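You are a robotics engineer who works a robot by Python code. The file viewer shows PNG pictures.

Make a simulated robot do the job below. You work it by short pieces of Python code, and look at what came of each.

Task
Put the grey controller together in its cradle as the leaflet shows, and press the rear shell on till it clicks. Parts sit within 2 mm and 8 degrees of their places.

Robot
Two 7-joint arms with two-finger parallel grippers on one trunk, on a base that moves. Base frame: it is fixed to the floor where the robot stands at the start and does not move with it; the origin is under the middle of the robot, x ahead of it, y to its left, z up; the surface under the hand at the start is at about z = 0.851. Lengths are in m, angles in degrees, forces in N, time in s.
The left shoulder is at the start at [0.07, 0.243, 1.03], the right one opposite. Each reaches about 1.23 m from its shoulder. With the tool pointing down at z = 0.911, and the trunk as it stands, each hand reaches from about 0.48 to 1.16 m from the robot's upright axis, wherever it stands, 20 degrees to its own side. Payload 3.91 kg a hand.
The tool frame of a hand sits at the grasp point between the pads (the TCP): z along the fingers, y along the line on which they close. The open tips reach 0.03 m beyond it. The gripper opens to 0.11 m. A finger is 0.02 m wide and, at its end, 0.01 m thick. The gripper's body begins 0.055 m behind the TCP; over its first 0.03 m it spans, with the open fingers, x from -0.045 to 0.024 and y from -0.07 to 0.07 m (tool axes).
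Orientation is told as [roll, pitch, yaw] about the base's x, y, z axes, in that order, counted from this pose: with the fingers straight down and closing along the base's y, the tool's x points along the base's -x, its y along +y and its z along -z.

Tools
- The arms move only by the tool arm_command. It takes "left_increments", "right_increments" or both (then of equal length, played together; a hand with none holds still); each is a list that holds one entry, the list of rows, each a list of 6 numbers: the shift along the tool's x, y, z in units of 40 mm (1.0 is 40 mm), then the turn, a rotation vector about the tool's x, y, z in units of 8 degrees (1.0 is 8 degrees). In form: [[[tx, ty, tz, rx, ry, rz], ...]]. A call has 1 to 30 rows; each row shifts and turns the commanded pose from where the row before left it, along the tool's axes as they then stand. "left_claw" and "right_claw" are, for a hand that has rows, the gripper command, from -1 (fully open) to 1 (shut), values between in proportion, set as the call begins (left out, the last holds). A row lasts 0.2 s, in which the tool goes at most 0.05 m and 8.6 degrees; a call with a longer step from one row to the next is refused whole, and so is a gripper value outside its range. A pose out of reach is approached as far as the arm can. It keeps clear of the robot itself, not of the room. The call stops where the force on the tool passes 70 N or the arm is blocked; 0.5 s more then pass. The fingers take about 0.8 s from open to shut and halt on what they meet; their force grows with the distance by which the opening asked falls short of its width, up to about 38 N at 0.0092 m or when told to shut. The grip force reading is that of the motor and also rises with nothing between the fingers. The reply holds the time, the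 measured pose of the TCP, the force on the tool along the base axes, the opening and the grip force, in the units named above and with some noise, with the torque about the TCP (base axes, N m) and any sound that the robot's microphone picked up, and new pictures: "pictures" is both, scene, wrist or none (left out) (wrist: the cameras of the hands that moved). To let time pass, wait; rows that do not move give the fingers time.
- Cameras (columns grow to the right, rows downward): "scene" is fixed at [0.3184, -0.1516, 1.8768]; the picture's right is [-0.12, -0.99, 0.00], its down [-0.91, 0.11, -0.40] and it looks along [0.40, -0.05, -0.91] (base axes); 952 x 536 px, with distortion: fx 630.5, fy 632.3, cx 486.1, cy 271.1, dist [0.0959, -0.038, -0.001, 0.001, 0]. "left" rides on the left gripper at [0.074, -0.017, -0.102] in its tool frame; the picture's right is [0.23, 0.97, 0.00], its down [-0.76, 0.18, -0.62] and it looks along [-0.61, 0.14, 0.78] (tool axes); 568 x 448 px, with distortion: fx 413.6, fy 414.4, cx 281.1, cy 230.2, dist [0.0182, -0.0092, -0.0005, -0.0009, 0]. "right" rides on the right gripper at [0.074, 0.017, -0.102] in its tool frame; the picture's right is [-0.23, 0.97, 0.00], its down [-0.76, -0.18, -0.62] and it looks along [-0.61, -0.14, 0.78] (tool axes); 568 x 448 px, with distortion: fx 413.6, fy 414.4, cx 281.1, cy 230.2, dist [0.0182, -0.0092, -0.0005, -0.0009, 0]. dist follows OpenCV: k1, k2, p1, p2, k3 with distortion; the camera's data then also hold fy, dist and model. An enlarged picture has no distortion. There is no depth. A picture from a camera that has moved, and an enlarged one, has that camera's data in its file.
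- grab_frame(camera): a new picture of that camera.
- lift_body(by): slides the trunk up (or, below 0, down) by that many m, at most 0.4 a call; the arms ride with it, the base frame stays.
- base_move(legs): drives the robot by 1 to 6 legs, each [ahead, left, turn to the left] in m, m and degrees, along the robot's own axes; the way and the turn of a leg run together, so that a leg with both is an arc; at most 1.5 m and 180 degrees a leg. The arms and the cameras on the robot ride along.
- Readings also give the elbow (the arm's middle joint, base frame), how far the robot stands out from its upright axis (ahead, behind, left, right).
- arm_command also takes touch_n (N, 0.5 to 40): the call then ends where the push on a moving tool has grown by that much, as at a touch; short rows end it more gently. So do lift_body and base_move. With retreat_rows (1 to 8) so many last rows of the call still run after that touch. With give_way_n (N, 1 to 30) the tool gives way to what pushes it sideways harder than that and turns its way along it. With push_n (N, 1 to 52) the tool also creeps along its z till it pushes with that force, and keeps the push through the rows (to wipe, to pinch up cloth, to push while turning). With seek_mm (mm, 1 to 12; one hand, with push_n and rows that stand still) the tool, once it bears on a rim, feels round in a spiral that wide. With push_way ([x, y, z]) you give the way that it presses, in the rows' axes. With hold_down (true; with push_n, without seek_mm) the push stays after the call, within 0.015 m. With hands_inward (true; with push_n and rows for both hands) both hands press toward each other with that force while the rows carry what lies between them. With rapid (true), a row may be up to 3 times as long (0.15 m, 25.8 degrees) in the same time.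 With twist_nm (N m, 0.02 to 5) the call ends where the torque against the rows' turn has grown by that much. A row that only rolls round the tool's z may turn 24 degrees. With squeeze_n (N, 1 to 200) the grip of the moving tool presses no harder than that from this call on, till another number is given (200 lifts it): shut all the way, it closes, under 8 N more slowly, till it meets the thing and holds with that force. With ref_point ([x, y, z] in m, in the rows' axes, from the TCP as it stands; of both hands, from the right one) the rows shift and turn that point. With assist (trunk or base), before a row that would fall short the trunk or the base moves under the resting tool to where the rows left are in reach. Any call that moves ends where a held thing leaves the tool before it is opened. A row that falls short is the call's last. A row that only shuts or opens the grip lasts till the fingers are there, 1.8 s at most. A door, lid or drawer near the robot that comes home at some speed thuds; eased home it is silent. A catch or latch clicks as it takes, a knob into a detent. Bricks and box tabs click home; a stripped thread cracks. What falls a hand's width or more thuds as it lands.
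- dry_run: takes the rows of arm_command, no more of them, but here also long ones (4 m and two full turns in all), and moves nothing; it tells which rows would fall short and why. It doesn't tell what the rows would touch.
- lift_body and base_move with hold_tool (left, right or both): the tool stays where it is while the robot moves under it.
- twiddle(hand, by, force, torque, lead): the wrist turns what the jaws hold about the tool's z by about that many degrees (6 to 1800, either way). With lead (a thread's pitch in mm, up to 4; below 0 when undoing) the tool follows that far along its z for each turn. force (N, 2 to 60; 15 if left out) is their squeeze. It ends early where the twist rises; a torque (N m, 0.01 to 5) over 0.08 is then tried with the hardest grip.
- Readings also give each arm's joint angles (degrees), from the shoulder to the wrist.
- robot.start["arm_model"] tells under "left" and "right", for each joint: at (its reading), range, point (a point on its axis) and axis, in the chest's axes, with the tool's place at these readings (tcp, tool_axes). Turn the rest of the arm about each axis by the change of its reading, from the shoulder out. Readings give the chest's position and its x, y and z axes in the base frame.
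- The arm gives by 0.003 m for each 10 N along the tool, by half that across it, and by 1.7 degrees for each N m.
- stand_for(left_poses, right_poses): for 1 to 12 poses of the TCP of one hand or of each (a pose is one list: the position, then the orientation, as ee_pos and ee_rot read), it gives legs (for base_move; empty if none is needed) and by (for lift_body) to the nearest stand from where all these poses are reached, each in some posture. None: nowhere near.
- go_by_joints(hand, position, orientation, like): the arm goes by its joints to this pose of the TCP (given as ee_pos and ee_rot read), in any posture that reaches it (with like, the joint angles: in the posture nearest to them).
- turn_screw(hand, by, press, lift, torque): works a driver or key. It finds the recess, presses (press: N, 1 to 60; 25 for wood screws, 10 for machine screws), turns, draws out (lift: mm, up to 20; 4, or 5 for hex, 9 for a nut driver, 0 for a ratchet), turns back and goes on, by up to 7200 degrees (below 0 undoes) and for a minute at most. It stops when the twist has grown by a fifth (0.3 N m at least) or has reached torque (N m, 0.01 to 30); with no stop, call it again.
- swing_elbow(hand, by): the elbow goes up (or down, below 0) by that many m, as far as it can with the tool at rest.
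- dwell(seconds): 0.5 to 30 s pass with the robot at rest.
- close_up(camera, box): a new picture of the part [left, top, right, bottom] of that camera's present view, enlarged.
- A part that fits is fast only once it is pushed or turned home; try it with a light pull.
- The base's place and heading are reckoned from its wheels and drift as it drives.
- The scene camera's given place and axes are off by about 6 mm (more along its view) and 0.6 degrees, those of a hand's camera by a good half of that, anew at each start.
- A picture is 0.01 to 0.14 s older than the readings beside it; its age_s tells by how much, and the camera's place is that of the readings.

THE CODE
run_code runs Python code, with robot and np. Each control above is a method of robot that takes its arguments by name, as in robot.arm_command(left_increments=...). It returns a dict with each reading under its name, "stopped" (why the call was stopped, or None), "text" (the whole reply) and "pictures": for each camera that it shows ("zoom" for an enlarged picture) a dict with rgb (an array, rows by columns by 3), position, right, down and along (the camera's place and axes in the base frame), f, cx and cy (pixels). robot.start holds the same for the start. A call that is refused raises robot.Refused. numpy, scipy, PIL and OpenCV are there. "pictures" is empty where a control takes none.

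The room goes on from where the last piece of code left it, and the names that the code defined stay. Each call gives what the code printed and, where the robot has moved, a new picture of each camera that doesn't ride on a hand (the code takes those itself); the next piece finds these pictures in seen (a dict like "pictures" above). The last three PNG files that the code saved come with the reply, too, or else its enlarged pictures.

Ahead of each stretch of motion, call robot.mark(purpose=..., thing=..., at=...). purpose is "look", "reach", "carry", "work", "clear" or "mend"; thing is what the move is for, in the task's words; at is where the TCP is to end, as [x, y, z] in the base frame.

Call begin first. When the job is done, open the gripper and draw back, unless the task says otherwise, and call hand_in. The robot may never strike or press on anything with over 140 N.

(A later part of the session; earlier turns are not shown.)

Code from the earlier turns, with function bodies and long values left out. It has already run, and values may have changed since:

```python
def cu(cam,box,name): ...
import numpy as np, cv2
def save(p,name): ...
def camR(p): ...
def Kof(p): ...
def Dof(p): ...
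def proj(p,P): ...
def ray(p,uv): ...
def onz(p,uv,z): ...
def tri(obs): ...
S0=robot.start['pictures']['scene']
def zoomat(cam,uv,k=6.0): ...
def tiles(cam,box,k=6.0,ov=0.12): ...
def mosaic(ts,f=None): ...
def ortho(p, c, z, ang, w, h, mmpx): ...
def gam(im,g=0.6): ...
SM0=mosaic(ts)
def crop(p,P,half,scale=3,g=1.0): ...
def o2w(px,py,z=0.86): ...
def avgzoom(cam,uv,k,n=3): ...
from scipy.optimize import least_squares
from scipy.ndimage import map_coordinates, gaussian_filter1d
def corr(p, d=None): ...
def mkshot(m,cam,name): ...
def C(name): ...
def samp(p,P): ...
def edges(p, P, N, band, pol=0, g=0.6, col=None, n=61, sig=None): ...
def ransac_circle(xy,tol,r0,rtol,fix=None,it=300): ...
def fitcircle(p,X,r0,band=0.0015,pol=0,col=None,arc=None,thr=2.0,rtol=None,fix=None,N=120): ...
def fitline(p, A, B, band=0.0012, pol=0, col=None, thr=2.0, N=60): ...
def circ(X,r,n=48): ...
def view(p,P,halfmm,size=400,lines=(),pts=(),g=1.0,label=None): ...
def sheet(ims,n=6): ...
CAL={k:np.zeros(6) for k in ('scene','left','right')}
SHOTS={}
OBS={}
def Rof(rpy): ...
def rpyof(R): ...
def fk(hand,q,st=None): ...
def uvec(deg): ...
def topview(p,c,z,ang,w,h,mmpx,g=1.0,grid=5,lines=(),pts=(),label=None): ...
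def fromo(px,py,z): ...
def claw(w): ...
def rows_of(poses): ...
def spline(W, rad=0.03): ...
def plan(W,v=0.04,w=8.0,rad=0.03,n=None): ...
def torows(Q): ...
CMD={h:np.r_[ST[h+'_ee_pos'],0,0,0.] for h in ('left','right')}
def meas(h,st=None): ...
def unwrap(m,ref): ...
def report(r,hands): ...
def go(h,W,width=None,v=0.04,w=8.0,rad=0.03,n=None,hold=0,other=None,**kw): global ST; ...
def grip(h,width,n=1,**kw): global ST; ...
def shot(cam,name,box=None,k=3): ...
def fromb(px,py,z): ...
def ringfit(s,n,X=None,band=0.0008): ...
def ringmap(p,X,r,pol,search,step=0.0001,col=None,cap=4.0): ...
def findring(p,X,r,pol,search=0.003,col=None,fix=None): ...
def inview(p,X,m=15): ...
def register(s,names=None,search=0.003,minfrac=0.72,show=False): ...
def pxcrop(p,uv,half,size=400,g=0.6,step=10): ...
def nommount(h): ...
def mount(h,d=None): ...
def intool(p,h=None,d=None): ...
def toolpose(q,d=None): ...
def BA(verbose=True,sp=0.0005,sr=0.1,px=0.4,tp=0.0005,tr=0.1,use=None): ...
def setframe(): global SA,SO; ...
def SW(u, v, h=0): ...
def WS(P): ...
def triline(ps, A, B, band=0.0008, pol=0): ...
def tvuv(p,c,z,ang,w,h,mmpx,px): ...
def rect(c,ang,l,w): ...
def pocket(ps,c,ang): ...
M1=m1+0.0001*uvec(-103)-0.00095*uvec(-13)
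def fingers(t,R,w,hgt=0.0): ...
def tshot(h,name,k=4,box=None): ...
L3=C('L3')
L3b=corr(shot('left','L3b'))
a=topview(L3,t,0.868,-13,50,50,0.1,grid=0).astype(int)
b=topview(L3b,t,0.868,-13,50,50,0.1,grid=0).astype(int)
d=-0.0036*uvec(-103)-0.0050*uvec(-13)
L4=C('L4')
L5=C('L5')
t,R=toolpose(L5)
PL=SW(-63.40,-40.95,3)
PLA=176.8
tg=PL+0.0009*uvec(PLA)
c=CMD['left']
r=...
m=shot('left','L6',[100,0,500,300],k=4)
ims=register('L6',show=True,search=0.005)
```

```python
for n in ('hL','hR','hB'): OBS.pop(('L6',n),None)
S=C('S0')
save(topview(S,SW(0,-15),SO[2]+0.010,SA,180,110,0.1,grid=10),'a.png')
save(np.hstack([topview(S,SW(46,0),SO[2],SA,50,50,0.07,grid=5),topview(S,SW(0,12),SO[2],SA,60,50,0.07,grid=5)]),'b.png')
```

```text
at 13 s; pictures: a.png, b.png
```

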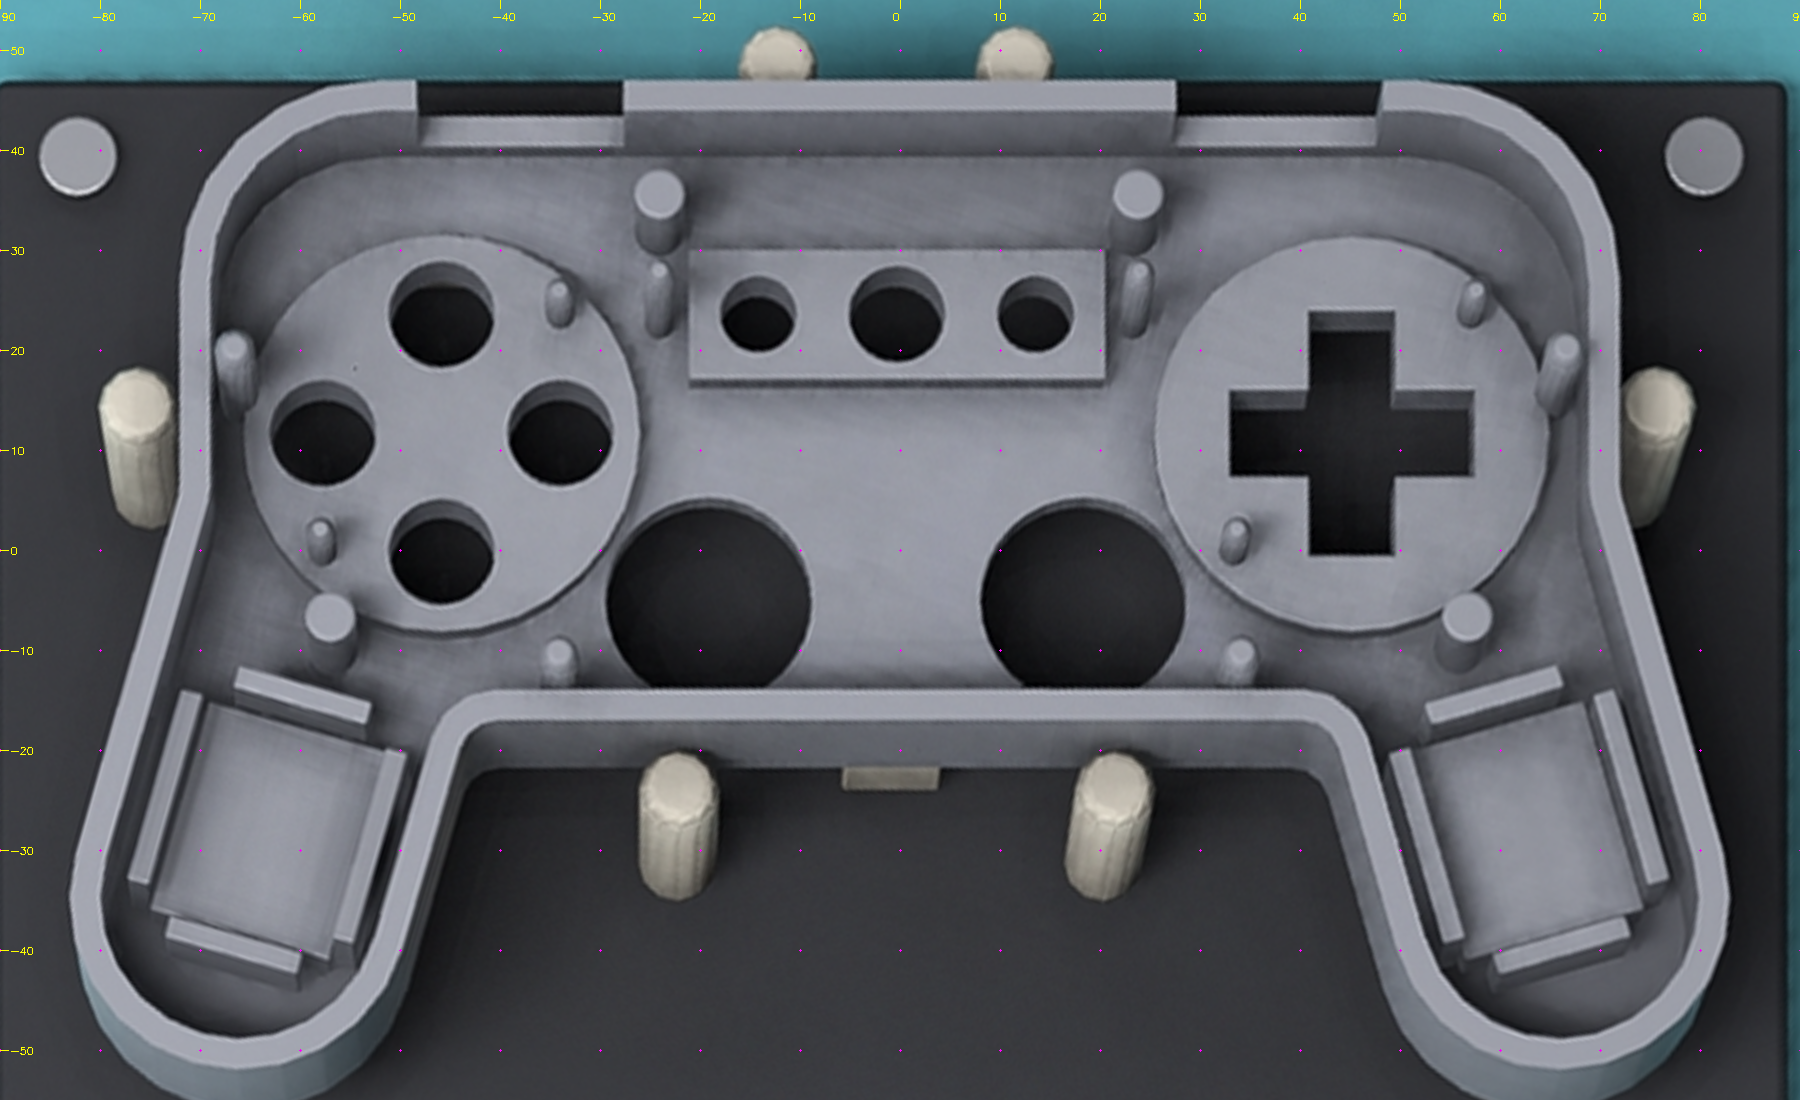

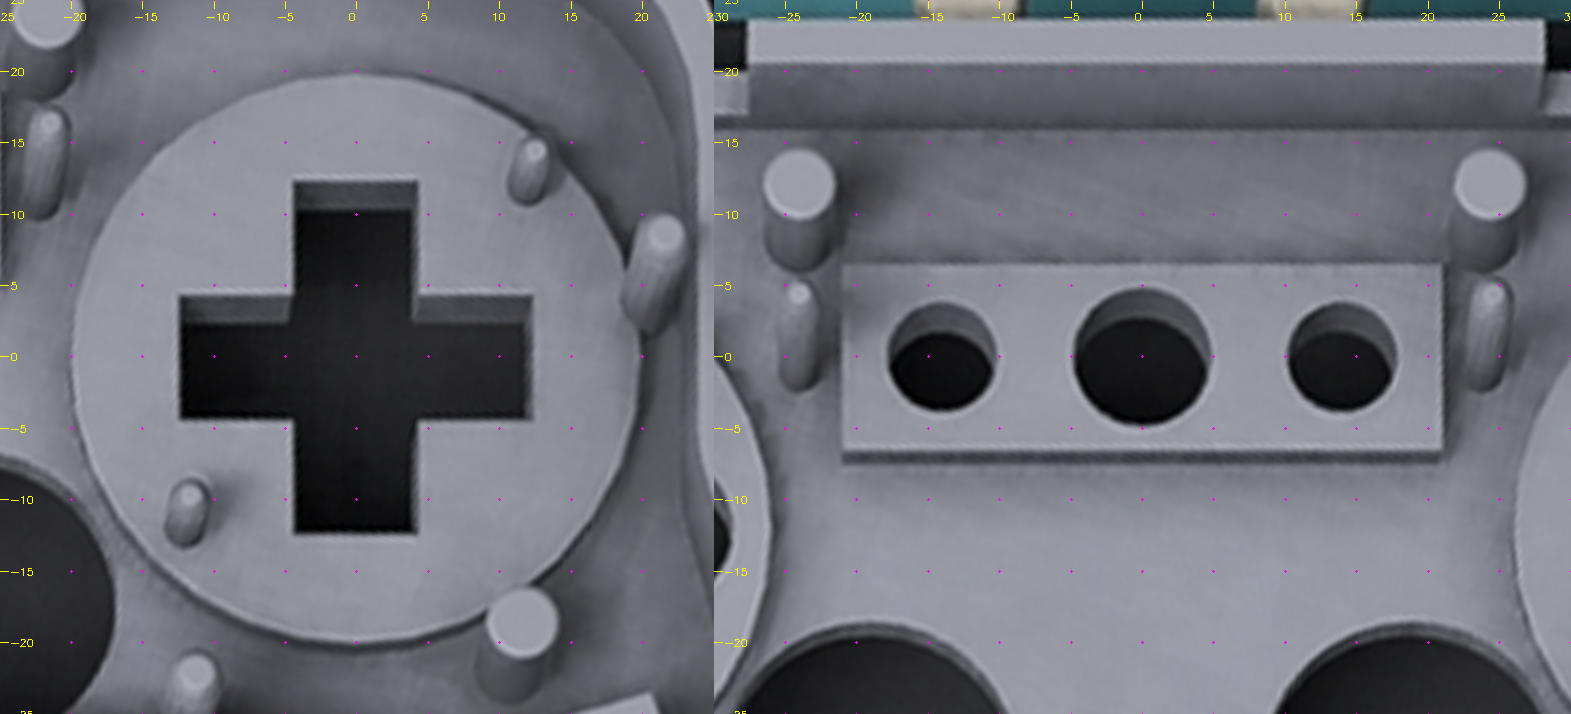

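```python
lib10 = r'''
def seg(A,B,step=0.8,trim=0.6):
    A=np.array(A,float);B=np.array(B,float); L=np.linalg.norm(B-A); t=(B-A)/L
    s=np.linspace(trim,L-trim,max(2,int(L/step))); n=np.array([-t[1],t[0],0]); return A+s[:,None]*t,np.tile(n,(len(s),1))
def ring(c,r,step=0.6,a0=0,a1=360):
    a=np.radians(np.linspace(a0,a1,max(8,int(np.radians(abs(a1-a0))*r/step)),endpoint=False)); n=np.c_[np.cos(a),np.sin(a),0*a]; return np.array(c,float)+r*n,n
def toW(P,N,O=None,A=None):
    O=SO if O is None else O; A=SA if A is None else A
    M=np.array([uvec(A-90),uvec(A),[0,0,1.]]); return O+P@M/1000,N@M
def cross(hl,hw): return np.array([(hw,hw),(hw,hl),(-hw,hl),(-hw,hw),(-hl,hw),(-hl,-hw),(-hw,-hw),(-hw,-hl),(hw,-hl),(hw,-hw),(hl,-hw),(hl,hw),(hw,hw)],float)
def handmask(p,w,extra=()):
    q=intool(p); H,W=p['rgb'].shape[:2]; m=np.zeros((H,W),np.uint8)
    bx=[[(x,s*(w/2+y),z) for x in (-.0108,.0108) for y in (-.0005,.0125) for z in (.031,0.008)] for s in (-1,1)]
    bx+=[[(x,s*(w/2+y),z) for x in (-.012,.012) for y in (-.0005,.018) for z in (.013,-.04)] for s in (-1,1)]
    for b in bx+list(extra): cv2.fillConvexPoly(m,cv2.convexHull(np.round(proj(q,np.array(b,float))).astype(np.int32)),1)
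    return m
def boxpts(x,y,z): return [(a,b,c) for a in x for b in y for c in z]
def visible(p,P,mask=None):
    Q=(P-p['position'])@camR(p)[2]; uv=proj(p,P); H,W=p['rgb'].shape[:2]
    k=(Q>0.03)&(uv[:,0]>12)&(uv[:,0]<W-12)&(uv[:,1]>12)&(uv[:,1]<H-12)
    ui=np.clip(uv.astype(int),0,[W-1,H-1])
    if mask is not None: k&=mask[ui[:,1],ui[:,0]]==0
    k&=p['rgb'][ui[:,1],ui[:,0]].sum(1)>0
    if p.get('cam') in ('left','right'):
        y=(uv[:,1]-p['cy'])/p['f']; x=(uv[:,0]-p['cx'])/p['f']*(1 if p['cam']=='left' else -1); k&=y<0.215+0.135*x
    return k
def shellmodel(p,skip=()):
    c=WS(p['position']); out=[]
    def up(P,h): return c+(P-c)*((h-c[2])/(P[:,2]-c[2]))[:,None]
    def add(name,P,N,pol=0):
        if any(name.startswith(s) for s in skip) or len(P)==0: return
        out.append((P,N,np.full(len(P),pol)))
    add('rim',*RIM,0)
    for n,(u,v,r,h) in HOLES.items():
        add(n,*ring((u,v,h),r),1); P,N=ring((u,v,-6),r); k=np.linalg.norm(up(P,h)[:,:2]-[u,v],axis=1)<r-0.5; add(n,P[k],N[k],1)
    cr=cross(12.3,4.3)+[46,0]
    for a,b in zip(cr[:-1],cr[1:]):
        P,N=seg(np.r_[a,0],np.r_[b,0]); add('cross',P,-N,1)
        P,N=seg(np.r_[a,-6],np.r_[b,-6]); U=np.abs(up(P,0)[:,:2]-[46,0]); k=(U.max(1)<11.8)&(U.min(1)<3.8); add('cross',P[k],-N[k],1)
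    for n,(P,N,pol) in EXTRA.items(): add(n,P,N,pol)
    P,N,pol=[np.concatenate(x) for x in zip(*out)]
    # hidden behind the walls
    U=up(P,10); ins=np.array([cv2.pointPolygonTest(INNER,(float(a),float(b)),True) for a,b in U[:,:2]]); ins0=np.array([cv2.pointPolygonTest(INNER,(float(a),float(b)),True) for a,b in P[:,:2]])
    k=(P[:,2]>9.9)|((ins0>0)&(ins>0.5))|((ins0<-3)&(ins<-3.5))
    return toW(P[k],N[k])+(pol[k],)
def profiles(p,P,N,pol,band,step=0.00005):
    s=np.arange(-band,band+step/2,step); v,ok=samp(p,P[:,None,:]+s[None,:,None]*N[:,None,:]); v=255*(np.clip(v,0,255)/255)**0.6
    v2=v*2
    T=np.cross(N,[0,0,1.]); 
    for k in (-1,1): v2+=255*(np.clip(samp(p,(P+k*0.00015*T)[:,None,:]+s[None,:,None]*N[:,None,:])[0],0,255)/255)**0.6
    d=gaussian_filter1d(v2/4,max(1.0,0.8*np.linalg.norm(P.mean(0)-p['position'])/p['f']/step),axis=1,order=1,mode='nearest')/step*1e-4
    m=np.where(pol[:,None]==0,np.linalg.norm(d,axis=2),pol[:,None]*d.sum(2)/1.732)
    return s,m
def peak(s,m,band):
    w=np.abs(s)<=band; mm=m[:,w]; ss=s[w]; i0=mm.argmax(1); i=np.clip(i0,1,len(ss)-2); k=np.arange(len(m))
    a,b,c=mm[k,i-1],mm[k,i],mm[k,i+1]; off=np.clip(0.5*(a-c)/np.minimum(a-2*b+c,-1e-9),-1,1)
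    return ss[i]+off*(s[1]-s[0]),np.where(i0==i,b,0)
def coarse(s,m,A,rng,step=0.0001,cap=3.0):
    # A: how each edge point's offset changes with the searched parameters
    mc=np.clip(m,0,None); mc=np.minimum(mc,cap)/cap*0.5+0.5*mc/(mc.max(1,keepdims=True)+cap)
    G=np.stack(np.meshgrid(*[np.arange(-r,r+st/2,st) for r,st in zip(rng,np.broadcast_to(step,len(rng)))],indexing='ij'),-1).reshape(-1,len(rng))
    sc=np.zeros(len(G)); k=np.arange(len(m))
    for j in range(0,len(G),2000):
        idx=np.clip(np.round((G[j:j+2000]@A.T-s[0])/(s[1]-s[0])).astype(int),0,len(s)-1); sc[j:j+2000]=mc[k,idx].mean(1)
    return G[sc.argmax()],sc.max(),np.median(sc)
def locate(name,skip=(),held=(),search=0.004,model=None,verbose=True,sr=0.12):
    sh=SHOTS[name]; cam=sh['cam']; sh['dd']=np.zeros(6); p=corr(sh)
    mask=handmask(sh,sh['st'][cam+'_width'],held) if cam!='scene' else None
    model=model or (lambda q:shellmodel(q,skip))
    P,N,pol=model(p); k=visible(p,P,mask); P,N,pol=P[k],N[k],pol[k]
    s,m=profiles(p,P,N,pol,search*1.6+0.002); D=P-p['position']; Az=-(D[:,:2]*N[:,:2]).sum(1)/D[:,2]
    g,sc,med=coarse(s,m,np.c_[N[:,:2],Az],[search,search,0.003 if cam!='scene' else 1e-9],[0.00015,0.00015,0.0005])
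    sh['dd'][:3]=-camR(sh['nom'])@g
    for band in (0.0005,0.0003,0.00025):
        p=corr(sh); P,N,pol=model(p); k=visible(p,P,mask); P,N,pol=P[k],N[k],pol[k]
        s,m=profiles(p,P,N,pol,0.0009); o,st=peak(s,m,band); ok=st>1.0; P,N,o,st=P[ok],N[ok],o[ok],st[ok]
        uv=proj(p,P+o[:,None]*N); w=np.clip(st/5,0.3,1)
        def f(y):
            q=corr(sh,CAL[cam]+y*1e-3); e=((onz(q,uv,P[:,2])-P)*N).sum(1)*1e3/0.06
            return np.r_[np.sign(e)*np.sqrt(np.log1p(e**2))*w*0.5,y[:3]/2.0,y[3:]/(np.radians(sr)*1e3)]
        sol=least_squares(f,sh['dd']*1e3); sh['dd']=sol.x*1e-3
    p=corr(sh); e=((onz(p,uv,P[:,2])-P)*N).sum(1)*1e3; inl=np.abs(e)<0.12
    sd=np.sqrt(np.diag(np.linalg.inv(sol.jac.T@sol.jac))); sh['E']=(P+o[:,None]*N)[inl]; sh['P']=P
    if verbose:
        print(name,'score',round(sc,2),round(med,2),'pts',k.sum(),'inl',inl.sum(),'rms',np.sqrt(np.mean(e[inl]**2)).round(3),'dd',(sh['dd'][:3]*1e3).round(2),np.degrees(sh['dd'][3:]).round(2),'sd',sd[:3].round(2))
        if cam!='scene':
            t,R=toolpose(p); mm=meas(cam,sh['st']); rp=unwrap(np.r_[t,rpyof(R)],sh['cmd']) if 'cmd' in sh else np.r_[t,rpyof(R)]
            print('   tool',t.round(4),rp[3:].round(2),'-reading',((t-mm[:3])*1e3).round(1),'-cmd',(((t-sh['cmd'][:3])*1e3).round(1) if 'cmd' in sh else ''),'tips at',WS(t+R[:,2]*0.0298).round(2))
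    return p
def overlay(p,pts=(),lines=(),g=0.6,scale=1.0):
    im=np.ascontiguousarray(gam(p['rgb'],g))
    for l in pts:
        for q in proj(p,l): cv2.circle(im,tuple(int(v) for v in np.round(q*16)),20,(255,255,0),-1,cv2.LINE_AA,4)
    for l in lines:
        col=(255,0,0)
        if isinstance(l,tuple): l,col=l
        cv2.polylines(im,[np.round(proj(p,np.array(l))*16).astype(np.int32)],False,col,1,cv2.LINE_AA,4)
    return im if scale==1 else cv2.resize(im,None,fx=scale,fy=scale,interpolation=cv2.INTER_AREA)
'''
open('lib9.py','w').write(lib10); exec(lib10)
HOLES={'hT':(-46,12,5.3,0),'hB':(-46,-12,5.3,0),'hL':(-58,0,5.3,0),'hR':(-34,0,5.3,0),'sL':(-14,12,3.8,0),'sM':(0,12,4.8,0),'sR':(14,12,3.8,0),'stickL':(-19,-16,10.4,-3),'stickR':(19,-16,10.4,-3)}
EXTRA={}
parts=[seg((0,30.5,10),(-27.3,30.5,10)),seg((-48.8,30.5,10),(-52,30.5,10),trim=0.3)]
P,N=ring((-52,12,10),18.5,0.8,90,180); parts.append((P,-N))
parts+=[seg((-70.5,12,10),(-70.5,-8.4,10)),seg((-70.5,-8.6,10),(-80.95,-45.8,10))]
P,N=ring((-66,-50,10),15.5,0.8,165,344); parts.append((P,-N))
parts+=[seg((-51.1,-54.2,10),(-45.5,-34.5,10)),seg((-39.5,-30.5,10),(0,-30.5,10))]
Pc=np.concatenate([a for a,b in parts]); Nc=np.concatenate([b for a,b in parts])
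RP=[];RN=[];inner=[]
for sg in (1,-1):
    offs=[]
    for mir in (1,-1):
        P=(Pc+sg*1.5*Nc)*[mir,1,1]; N=sg*Nc*[mir,1,1]; Pw,Nw=toW(P,N)
        s,m=profiles(S,Pw,Nw,np.full(len(P),-1),0.0012); o,st=peak(s,m,0.0009); offs.append(np.where(st>1,o,np.nan))
    offs=np.array(offs); good=np.abs(offs[0]-offs[1])<0.00015; o=offs.mean(0)*1e3
    print(sg,good.mean(),np.nanmedian(o),np.nanstd(offs[0]-offs[1])*1e3)
    for mir in (1,-1):
        RP.append(((Pc+sg*(1.5+o[:,None])*Nc)*[mir,1,1])[good]); RN.append((sg*Nc*[mir,1,1])[good])
RIM=(np.concatenate(RP),np.concatenate(RN))
q=(Pc+1.5*Nc)[:,:2]; INNER=np.r_[q,(q*[-1,1])[::-1]].astype(np.float32)
for n,(u,v) in dict(postBL=(-24,21.33),postBR=(24,21.33),postFL=(-57,-21.1),postFR=(57,-21.1)).items(): EXTRA[n]=ring((u,v,7.9),2.47,0.5)+(-1,)
for n,u in (('platL',-46),('platR',46)): EXTRA[n]=ring((u,0,0),19.9,1.2)+(-1,)
for s_ in ('L1','L6'):
    dd=SHOTS[s_].get('dd',np.zeros(6)).copy(); print((dd[:3]*1e3).round(2),np.degrees(dd[3:]).round(2))
    p=locate(s_,held=[boxpts((-.02,.013),(-.01,.01),(.024,.04))] if s_=='L6' else ())
    if s_=='L1': SHOTS[s_]['dd']=dd
save(overlay(p,[SHOTS['L6']['E']]),'a.png')
```

```text
1 1.0 0.1358293010061811 0.04420438539500083
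-1 0.9750889679715302 -0.0007647035272761236 0.06741528832698304
[ 0.33 -0.25 -0.64] [ 0.11 -0.01  0.05]
L1 score 0.81 0.16 pts 1555 inl 1440 rms 0.054 dd [ 0.31 -0.12 -0.82] [0.12 0.01 0.09] sd [0.07 0.15 0.08]
   tool [0.5706 0.0263 1.0219] [  0.17   0.12 -10.93] -reading [ 0.2 -0.4 -0.6] -cmd [-1.4  0.3  1.9] tips at [-144.31  -43.94  107.87]
[0. 0. 0.] [0. 0. 0.]
L6 score 0.48 0.14 pts 824 inl 704 rms 0.062 dd [0.38 2.9  2.12] [0.13 0.11 0.05] sd [0.22 0.21 0.14]
   tool [ 0.5893 -0.0512  0.9498] [-3.3000e-01 -3.0000e-02  1.7686e+02] -reading [-0.6 -0.9  0.6] -cmd [-0.9  0.7  0.8] tips at [-64.67 -42.52  35.79]
at 13 s; pictures: a.png
```

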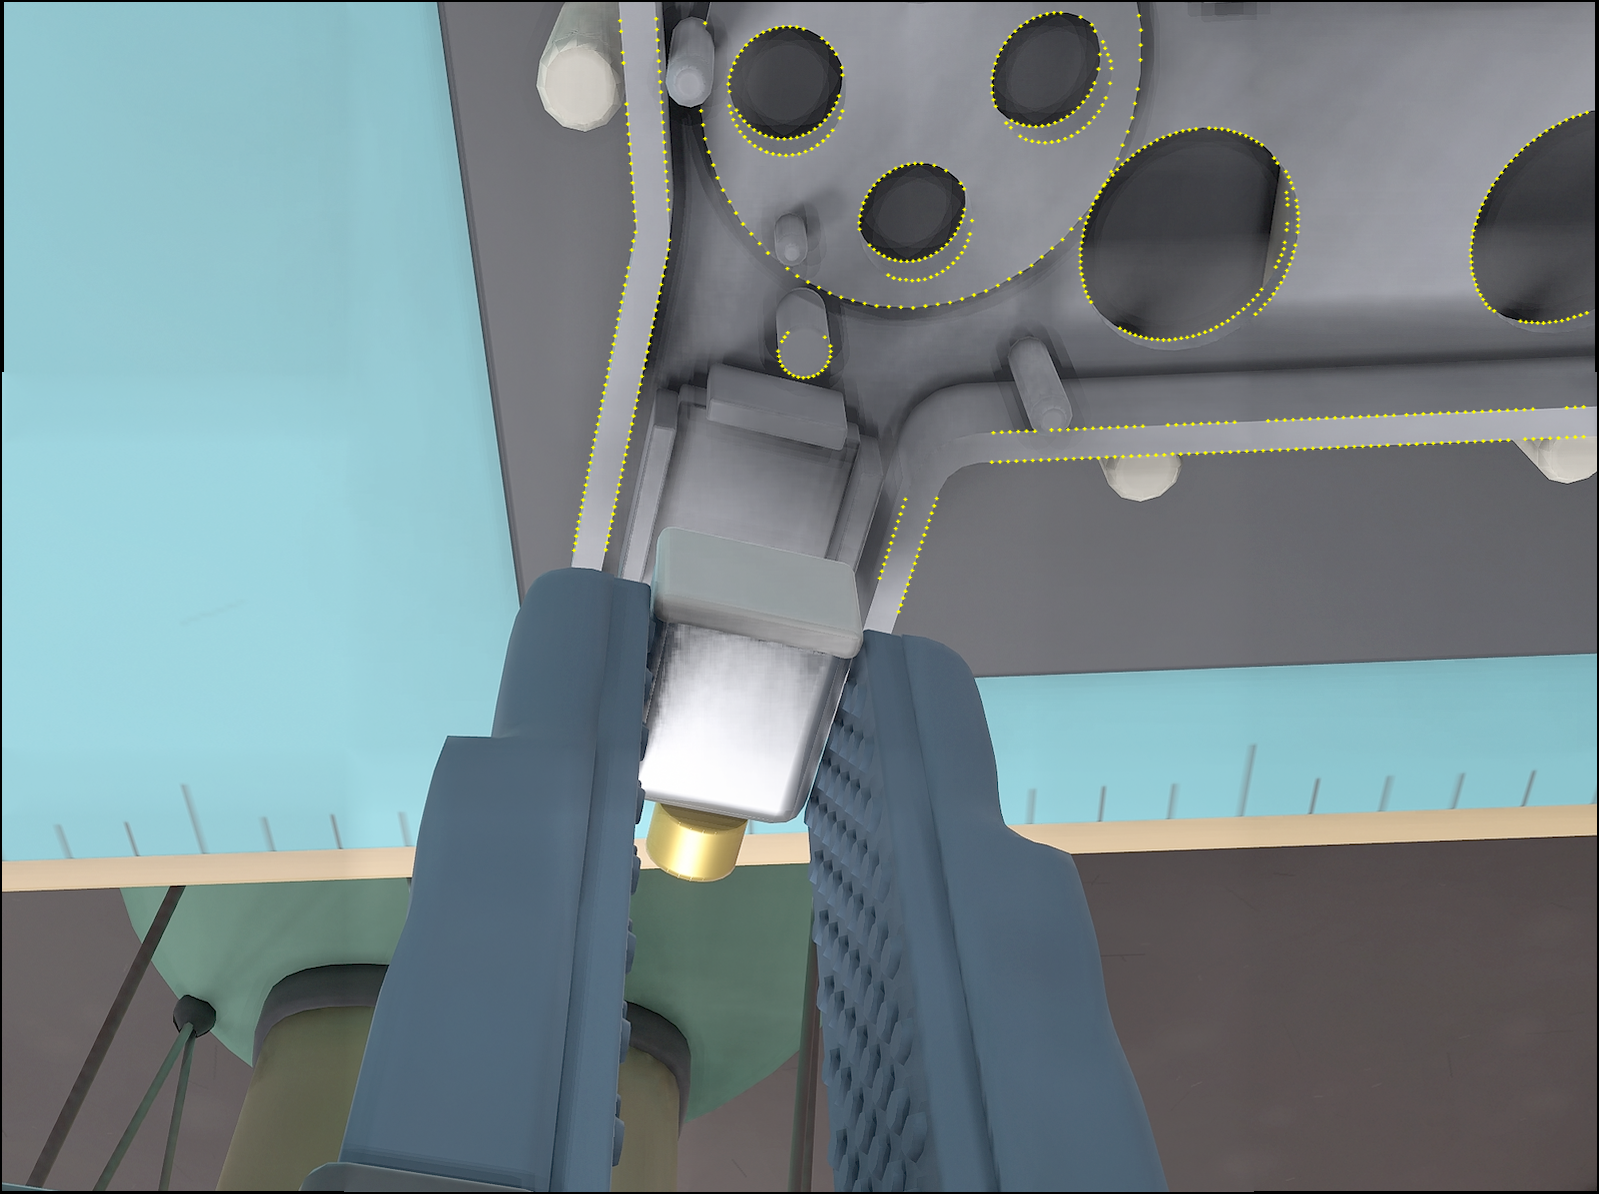

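```python
def silh(p,A,B,r,side):
    # silhouette of a rounded edge whose axis runs from A to B; side: rough outward direction
    A=np.array(A);B=np.array(B); t=(B-A)/np.linalg.norm(B-A); P=A+np.linspace(0,1,20)[:,None]*(B-A)
    n=np.cross(t,P-p['position']); n/=np.linalg.norm(n,axis=1,keepdims=True); n*=np.sign(n@side)[:,None]
    return P+r*n,n
def motor_edges(p,c,ang,w=18,L=22,H=15,r=1.0,r2=2.0):
    # c = centre of the bottom face, ang = direction of the brass weight
    f=uvec(ang)/1000;q=uvec(ang-90)/1000;z=np.array([0,0,.001]); out={}
    b=c-(L/2-r)*f
    out['bot']=silh(p,b+r*z-6.5*q,b+r*z+6.5*q,r/1000,-f)
    for s,n in ((1,'vr'),(-1,'vl')): out[n]=silh(p,b+s*(w/2-r)*q+1.5*z,b+s*(w/2-r)*q+8*z,r/1000,s*q)
    e=c+(L/2-r2)*f+(H-r2)*z; out['front']=silh(p,e-5*q,e+5*q,r2/1000,f)
    return out
L6=C('L6'); t,R=toolpose(L6); yaw=rpyof(R)[2]
cm=t+R@np.array([0.0009,0,0.0396])
E=motor_edges(L6,cm,yaw)
for n,(P,N) in E.items():
    o,st=edges(L6,P,N,0.0008); print(n,np.median(o*1e3).round(2),np.std(o*1e3).round(2),np.median(st).round(1),np.polyfit(np.linspace(-.5,.5,20),o*1e3,1)[0].round(2))
im1=view(L6,cm+[0,0,0.008],20,700,lines=[P for P,N in E.values()],g=0.6)
c1=M1-[0,0,0.015]; L1=C('L1'); E1=motor_edges(L1,c1,-13)
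for n,(P,N) in E1.items():
    o,st=edges(L1,P,N,0.0008); print('L1',n,np.median(o*1e3).round(2),np.std(o*1e3).round(2),np.median(st).round(1))
E0=motor_edges(S,c1,-13)
for n,(P,N) in E0.items():
    o,st=edges(S,P,N,0.0008); print('S',n,np.median(o*1e3).round(2),np.std(o*1e3).round(2),np.median(st).round(1))
im2=view(L1,c1+[0,0,0.008],20,700,lines=[P for P,N in E1.values()],g=0.9)
save(np.hstack([im1,im2]),'a.png'); print(WS(cm),WS(PL))
```

```text
bot -0.73 0.09 16.4 -0.21
vr 0.41 0.08 50.1 0.16
vl -0.29 0.07 57.4 -0.04
front -0.35 0.02 65.0 0.05
L1 bot -0.33 0.02 33.0
L1 vr -0.31 0.09 32.3
L1 vl 0.09 0.07 29.1
L1 front -0.15 0.03 47.3
S bot -0.3 0.02 25.1
S vr -0.5 0.51 21.5
S vl 0.05 0.04 22.7
S front -0.11 0.22 32.2
[-64.47869329 -41.64099     25.98476479] [-63.4  -40.95   3.  ]
at 13 s; pictures: a.png
```

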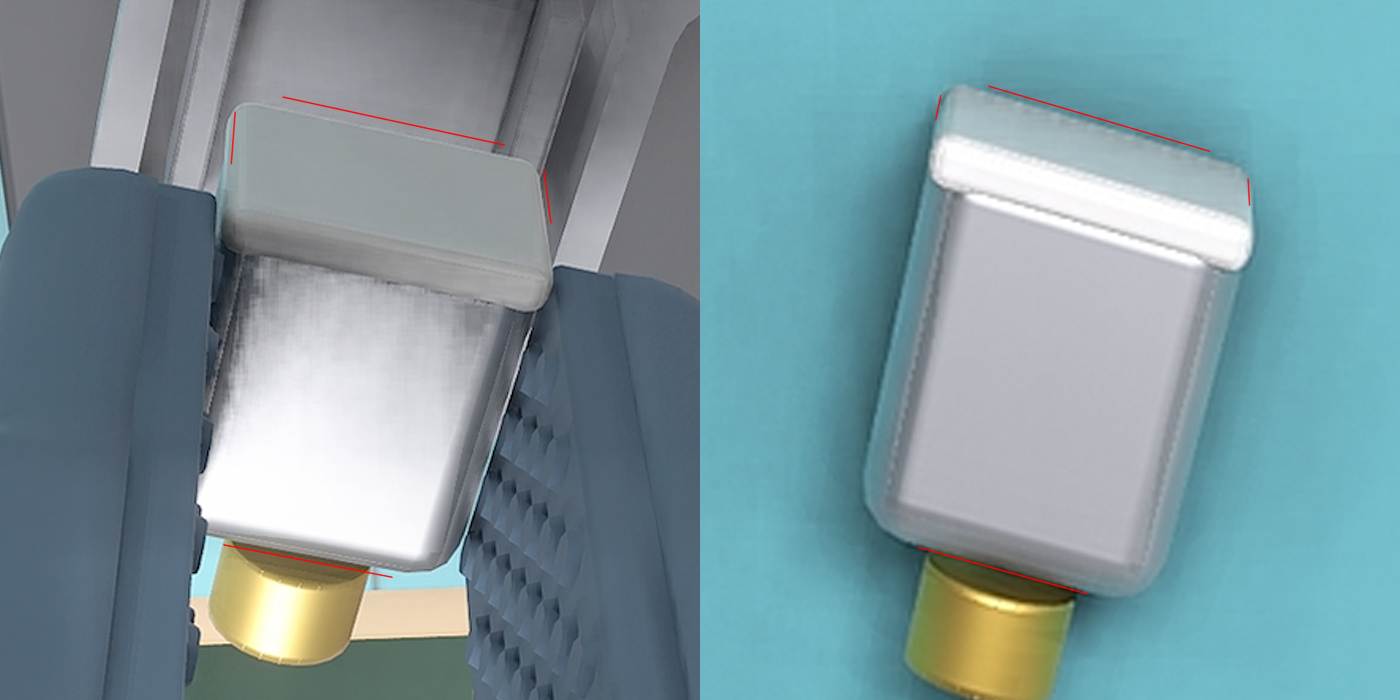

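```python
# mat height from its near edge in two views
A=onz(S,proj(SM0,o2w(300,956)),0.853); B=onz(S,proj(SM0,o2w(380,956)),0.853)
print(triline([S,L6],A,B,0.0015,0))
INH=R.T@(cm+0.00035*uvec(yaw-90)+0.0001*uvec(yaw)-t); print(INH*1e3)
def held(name,inh):
    t,R=toolpose(C(name)); return t+R@inh
def nudge(h,d,dyaw=0,n=None,hold=1,touch=3,lead=0.6,**kw):
    # shift by d; the sideways part is done within the first part of the way down
    c=CMD[h].copy(); d=np.array(d,float); e=c.copy(); e[:3]+=d; e[5]+=dyaw
    mid=e.copy(); mid[2]=c[2]+d[2]*lead
    L=np.linalg.norm(d)
    return go(h,[mid,e] if lead<1 else [e],n=n or max(2,int(np.ceil(L/0.004))+1),hold=hold,touch_n=touch,rad=0.004,**kw)
d=SW(-63.40,-40.95,9.5)-held('L6',INH); print(d*1e3)
robot.mark(purpose='carry',thing='near motor into the left pocket',at=[float(v) for v in t+d-[0,0,0.0065]])
r=nudge('left',d)
MH=[boxpts((-.02,.013),(-.01,.01),(.024,.04))]
m=shot('left','L7',[130,0,480,230],k=4); p=locate('L7',held=MH)
print(WS(held('L7',INH)))
t,R=toolpose(p); E=motor_edges(p,held('L7',INH),rpyof(R)[2])
save(overlay(p,[m['E']],[P for P,N in E.values()]+[(rect(SW(-63.4,-40.95,7),PLA,23.6,19.6),(0,255,0))]),'a.png')
```

```text
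(array([0.21051041, 0.11690358]), [(np.float64(0.24), np.float64(-0.14), np.float64(0.93)), (np.float64(0.13), np.float64(-0.18), np.float64(0.75))])
[ 0.80000001 -0.34999403 39.60204526]
[  0.98981641  -1.25745868 -16.48476479]
7 rows
left t 14.8 pos [ 0.5907 -0.0518  0.9326] rot [ -0.4  -0.2 176.8] | -cmd [-0.5  1.3  0.1] [-0.4 -0.2  0. ] F [-0.2, 0.0, -0.3] w 0.0172 grip 12.6 q [108.3, 26.0, -97.8, 118.2, -75.6, 82.8, 86.9]
stopped: None ["left joints allow a turn about the tool's z of: [260.0, -120.0]"]
L7 score 0.39 0.14 pts 719 inl 622 rms 0.062 dd [2.37 2.96 1.86] [ 0.04 -0.09  0.07] sd [0.21 0.21 0.13]
   tool [ 0.5903 -0.0527  0.9338] [-3.7000e-01 -1.1000e-01  1.7665e+02] -reading [-0.4 -0.9  1.2] -cmd [-0.9  0.4  1.3] tips at [-63.04 -41.93  19.81]
[-63.22789554 -41.06723999  10.0083211 ]
at 15 s; pictures: scene, a.png
```

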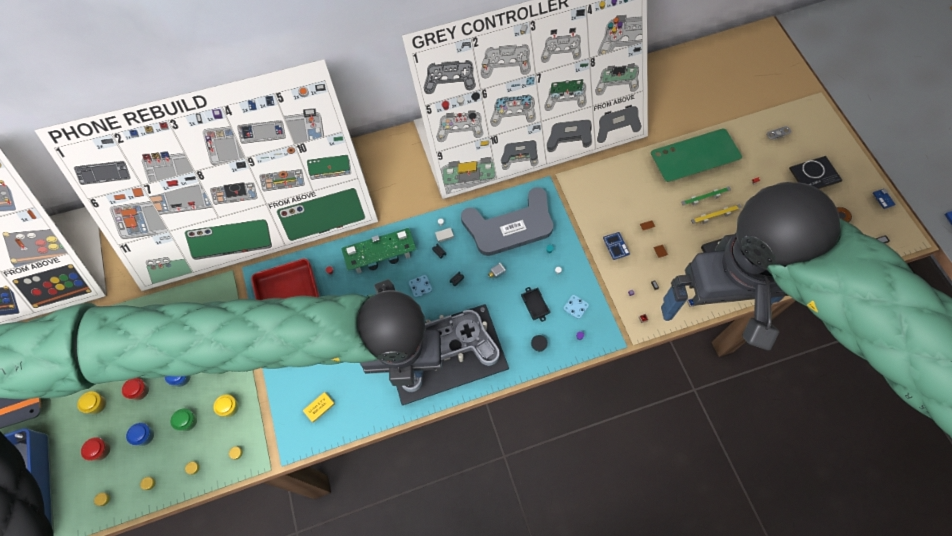

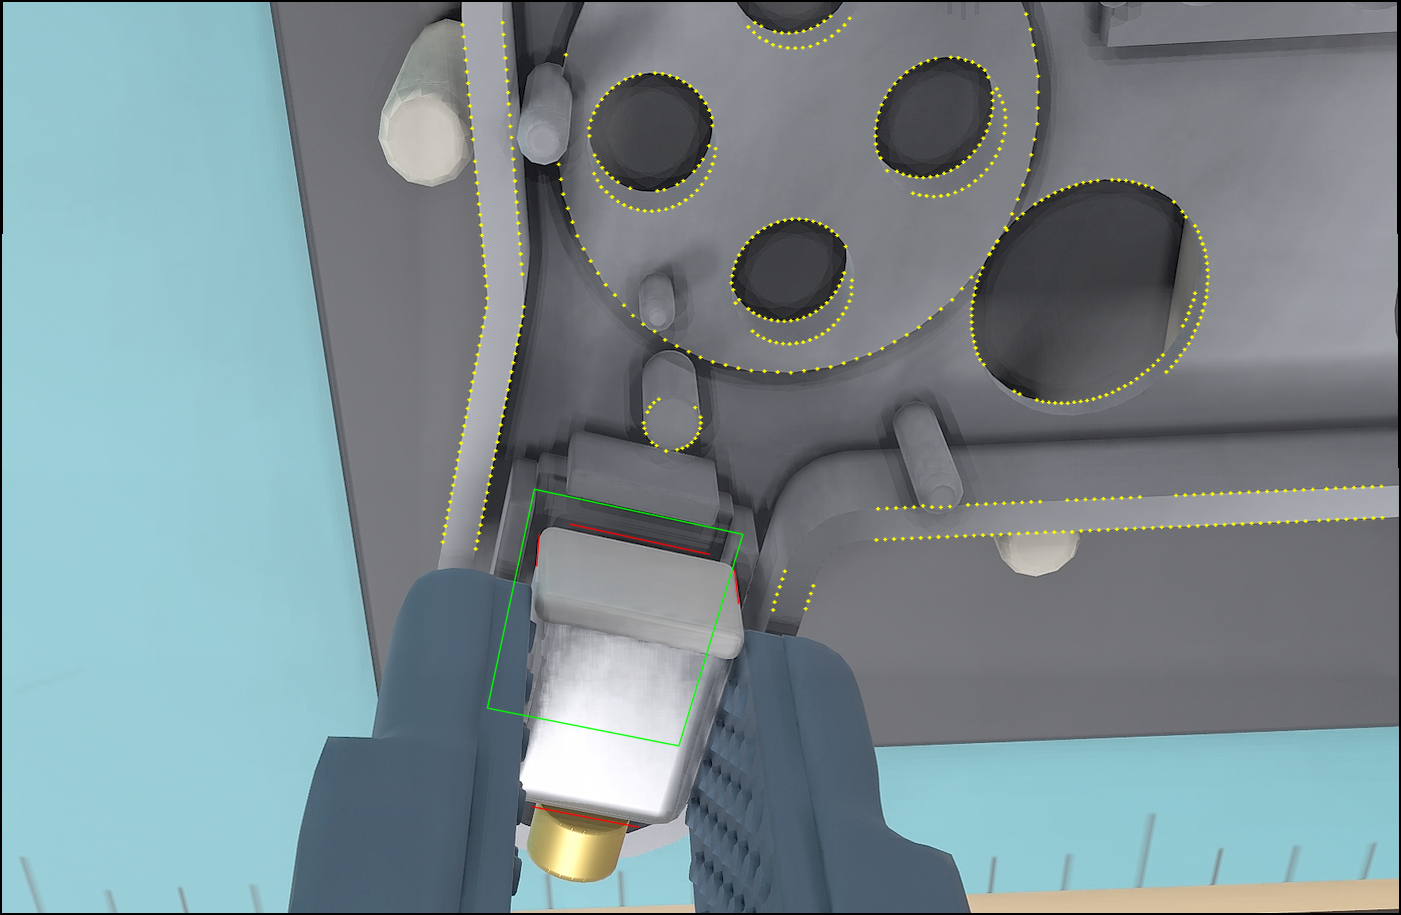

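```python
d=SW(-63.40,-40.95,1.8)-held('L7',INH); print(d*1e3)
r=nudge('left',d,n=5,lead=0.3)
m=shot('left','L8',[130,0,480,230],k=4); p=locate('L8',held=MH)
print(WS(held('L8',INH)))
t,R=toolpose(p); E=motor_edges(p,held('L8',INH),rpyof(R)[2])
save(overlay(p,[],[P for P,N in E.values()]+[(rect(SW(-63.4,-40.95,7),PLA,23.6,19.6),(0,255,0))]),'a.png')
```

```text
[ 0.07698521  0.19349015 -8.2083211 ]
6 rows
left t 16.2 pos [ 0.5904 -0.051   0.9269] rot [ -0.4  -0.3 176.8] | -cmd [-0.9  1.9  2.6] [-0.4 -0.3  0. ] F [0.3, -0.2, 2.2] w 0.0172 grip 12.1 q [107.9, 26.1, -98.1, 118.4, -76.0, 82.6, 87.0]
stopped: stopped in row 4 (left hand): the force on the tool changed by as much as was asked; the commanded pose now lies on the row's line, as far along as the tool got ["left joints allow a turn about the tool's z of: [260.0, -120.0]", "stopped in row 4 (left hand): the force on the tool changed by as much as was asked; the commanded pose now lies on the row's line, as far along as the tool got"]
L8 score 0.42 0.13 pts 715 inl 591 rms 0.061 dd [0.52 2.45 2.27] [ 0.11 -0.04  0.02] sd [0.2  0.21 0.13]
   tool [ 0.5897 -0.0518  0.9277] [ -0.26  -0.22 176.66] -reading [-0.7 -0.8  0.8] -cmd [-1.6  1.1  3.4] tips at [-63.95 -42.39  13.67]
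[-64.11862678 -41.54871555   3.86430788]
at 16 s; pictures: scene, a.png
```

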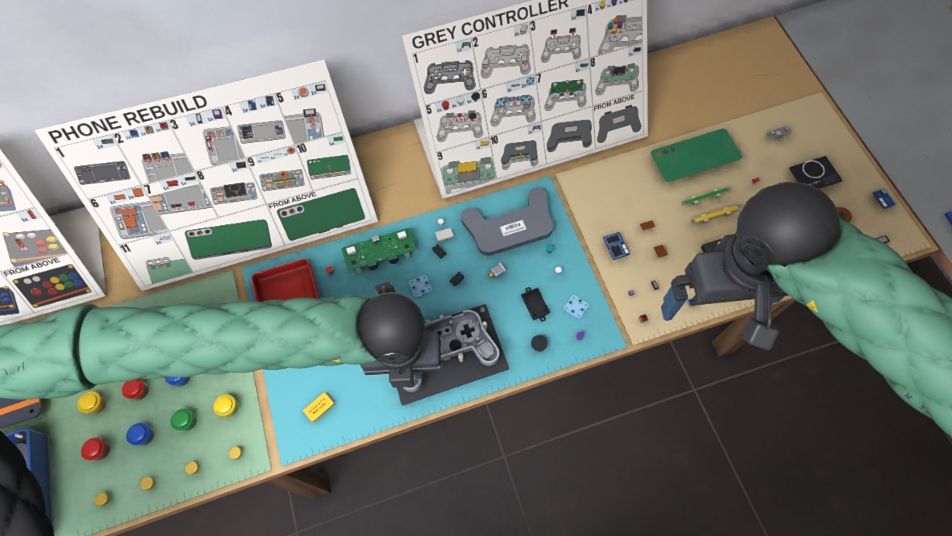

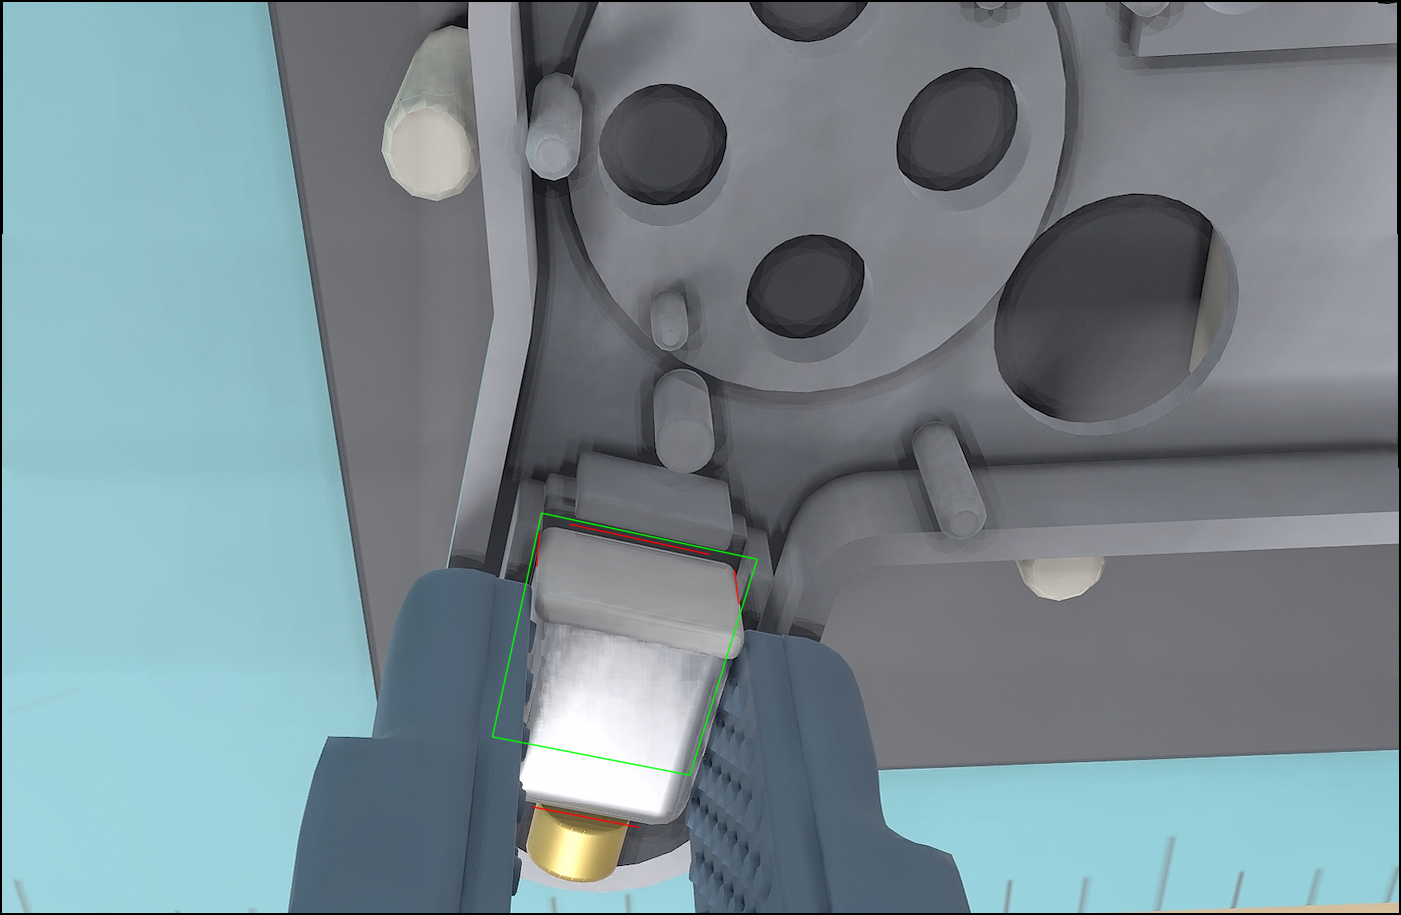

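```python
def sshot(P,name='Sx',n=2):
    z=avgzoom('scene',proj(S0,np.array(P)-[0.005,0.013,0]),6,n); return corr(mkshot(z,'scene',name))
z=sshot(PL)
pk=[(rect(SW(-63.4,-40.95,7),PLA,23.6,19.6),(0,255,0))]
save(np.hstack([view(z,PL,28,700,lines=pk,g=0.7),view(S,PL,28,700,lines=pk,g=0.7)]),'a.png')
z8=corr(mkshot(avgzoom('left',(292,150),6),'left','L8z'),CAL['left']+SHOTS['L8']['dd'])
save(overlay(z8,[],[],0.6,2),'b.png')
for hh in (4,4.5,5,5.5):
    c_=SW(-63.4,-40.95,hh); f_=uvec(PLA)/1000; r_=uvec(PLA-90)/1000
    print(hh,triline([S,C('L1')],c_+11.8*f_-5*r_,c_+11.8*f_+5*r_,0.0009,1)[0],triline([S,C('L1')],c_+13.8*f_-5*r_,c_+13.8*f_+5*r_,0.0009,-1)[0])
c_=SW(-63.4,-40.95,2.5)
print('floor',triline([S,C('L1'),C('L6')],c_-9*r_-10.8*f_,c_-9*r_-8*f_,0.0009,0))
print('floor',triline([S,C('L1'),C('L6')],c_-11*f_-5*r_,c_-11*f_+5*r_,0.0007,0))
```

```text
4 [-0.34777219  0.41059967] [-0.06267561  1.00509005]
4.5 [-0.33471431 -0.05966585] [-0.06447492  0.49648672]
5 [-0.33296335 -0.55516517] [-0.06540649 -0.00744505]
5.5 [-0.33066581 -1.04651783] [-0.06553232 -0.50687485]
floor (array([ 0.24134673, -0.02269202]), [(np.float64(0.2), np.float64(-1.67), np.float64(1.0)), (np.float64(0.15), np.float64(-3.13), np.float64(1.0)), (np.float64(0.36), np.float64(-0.17), np.float64(0.95))])
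floor (array([0.3516417 , 0.45824598]), [(np.float64(0.13), np.float64(0.19), np.float64(1.0)), (np.float64(0.2), np.float64(0.04), np.float64(1.0)), (np.float64(0.55), np.float64(0.73), np.float64(0.53))])
at 16 s; pictures: a.png, b.png
```

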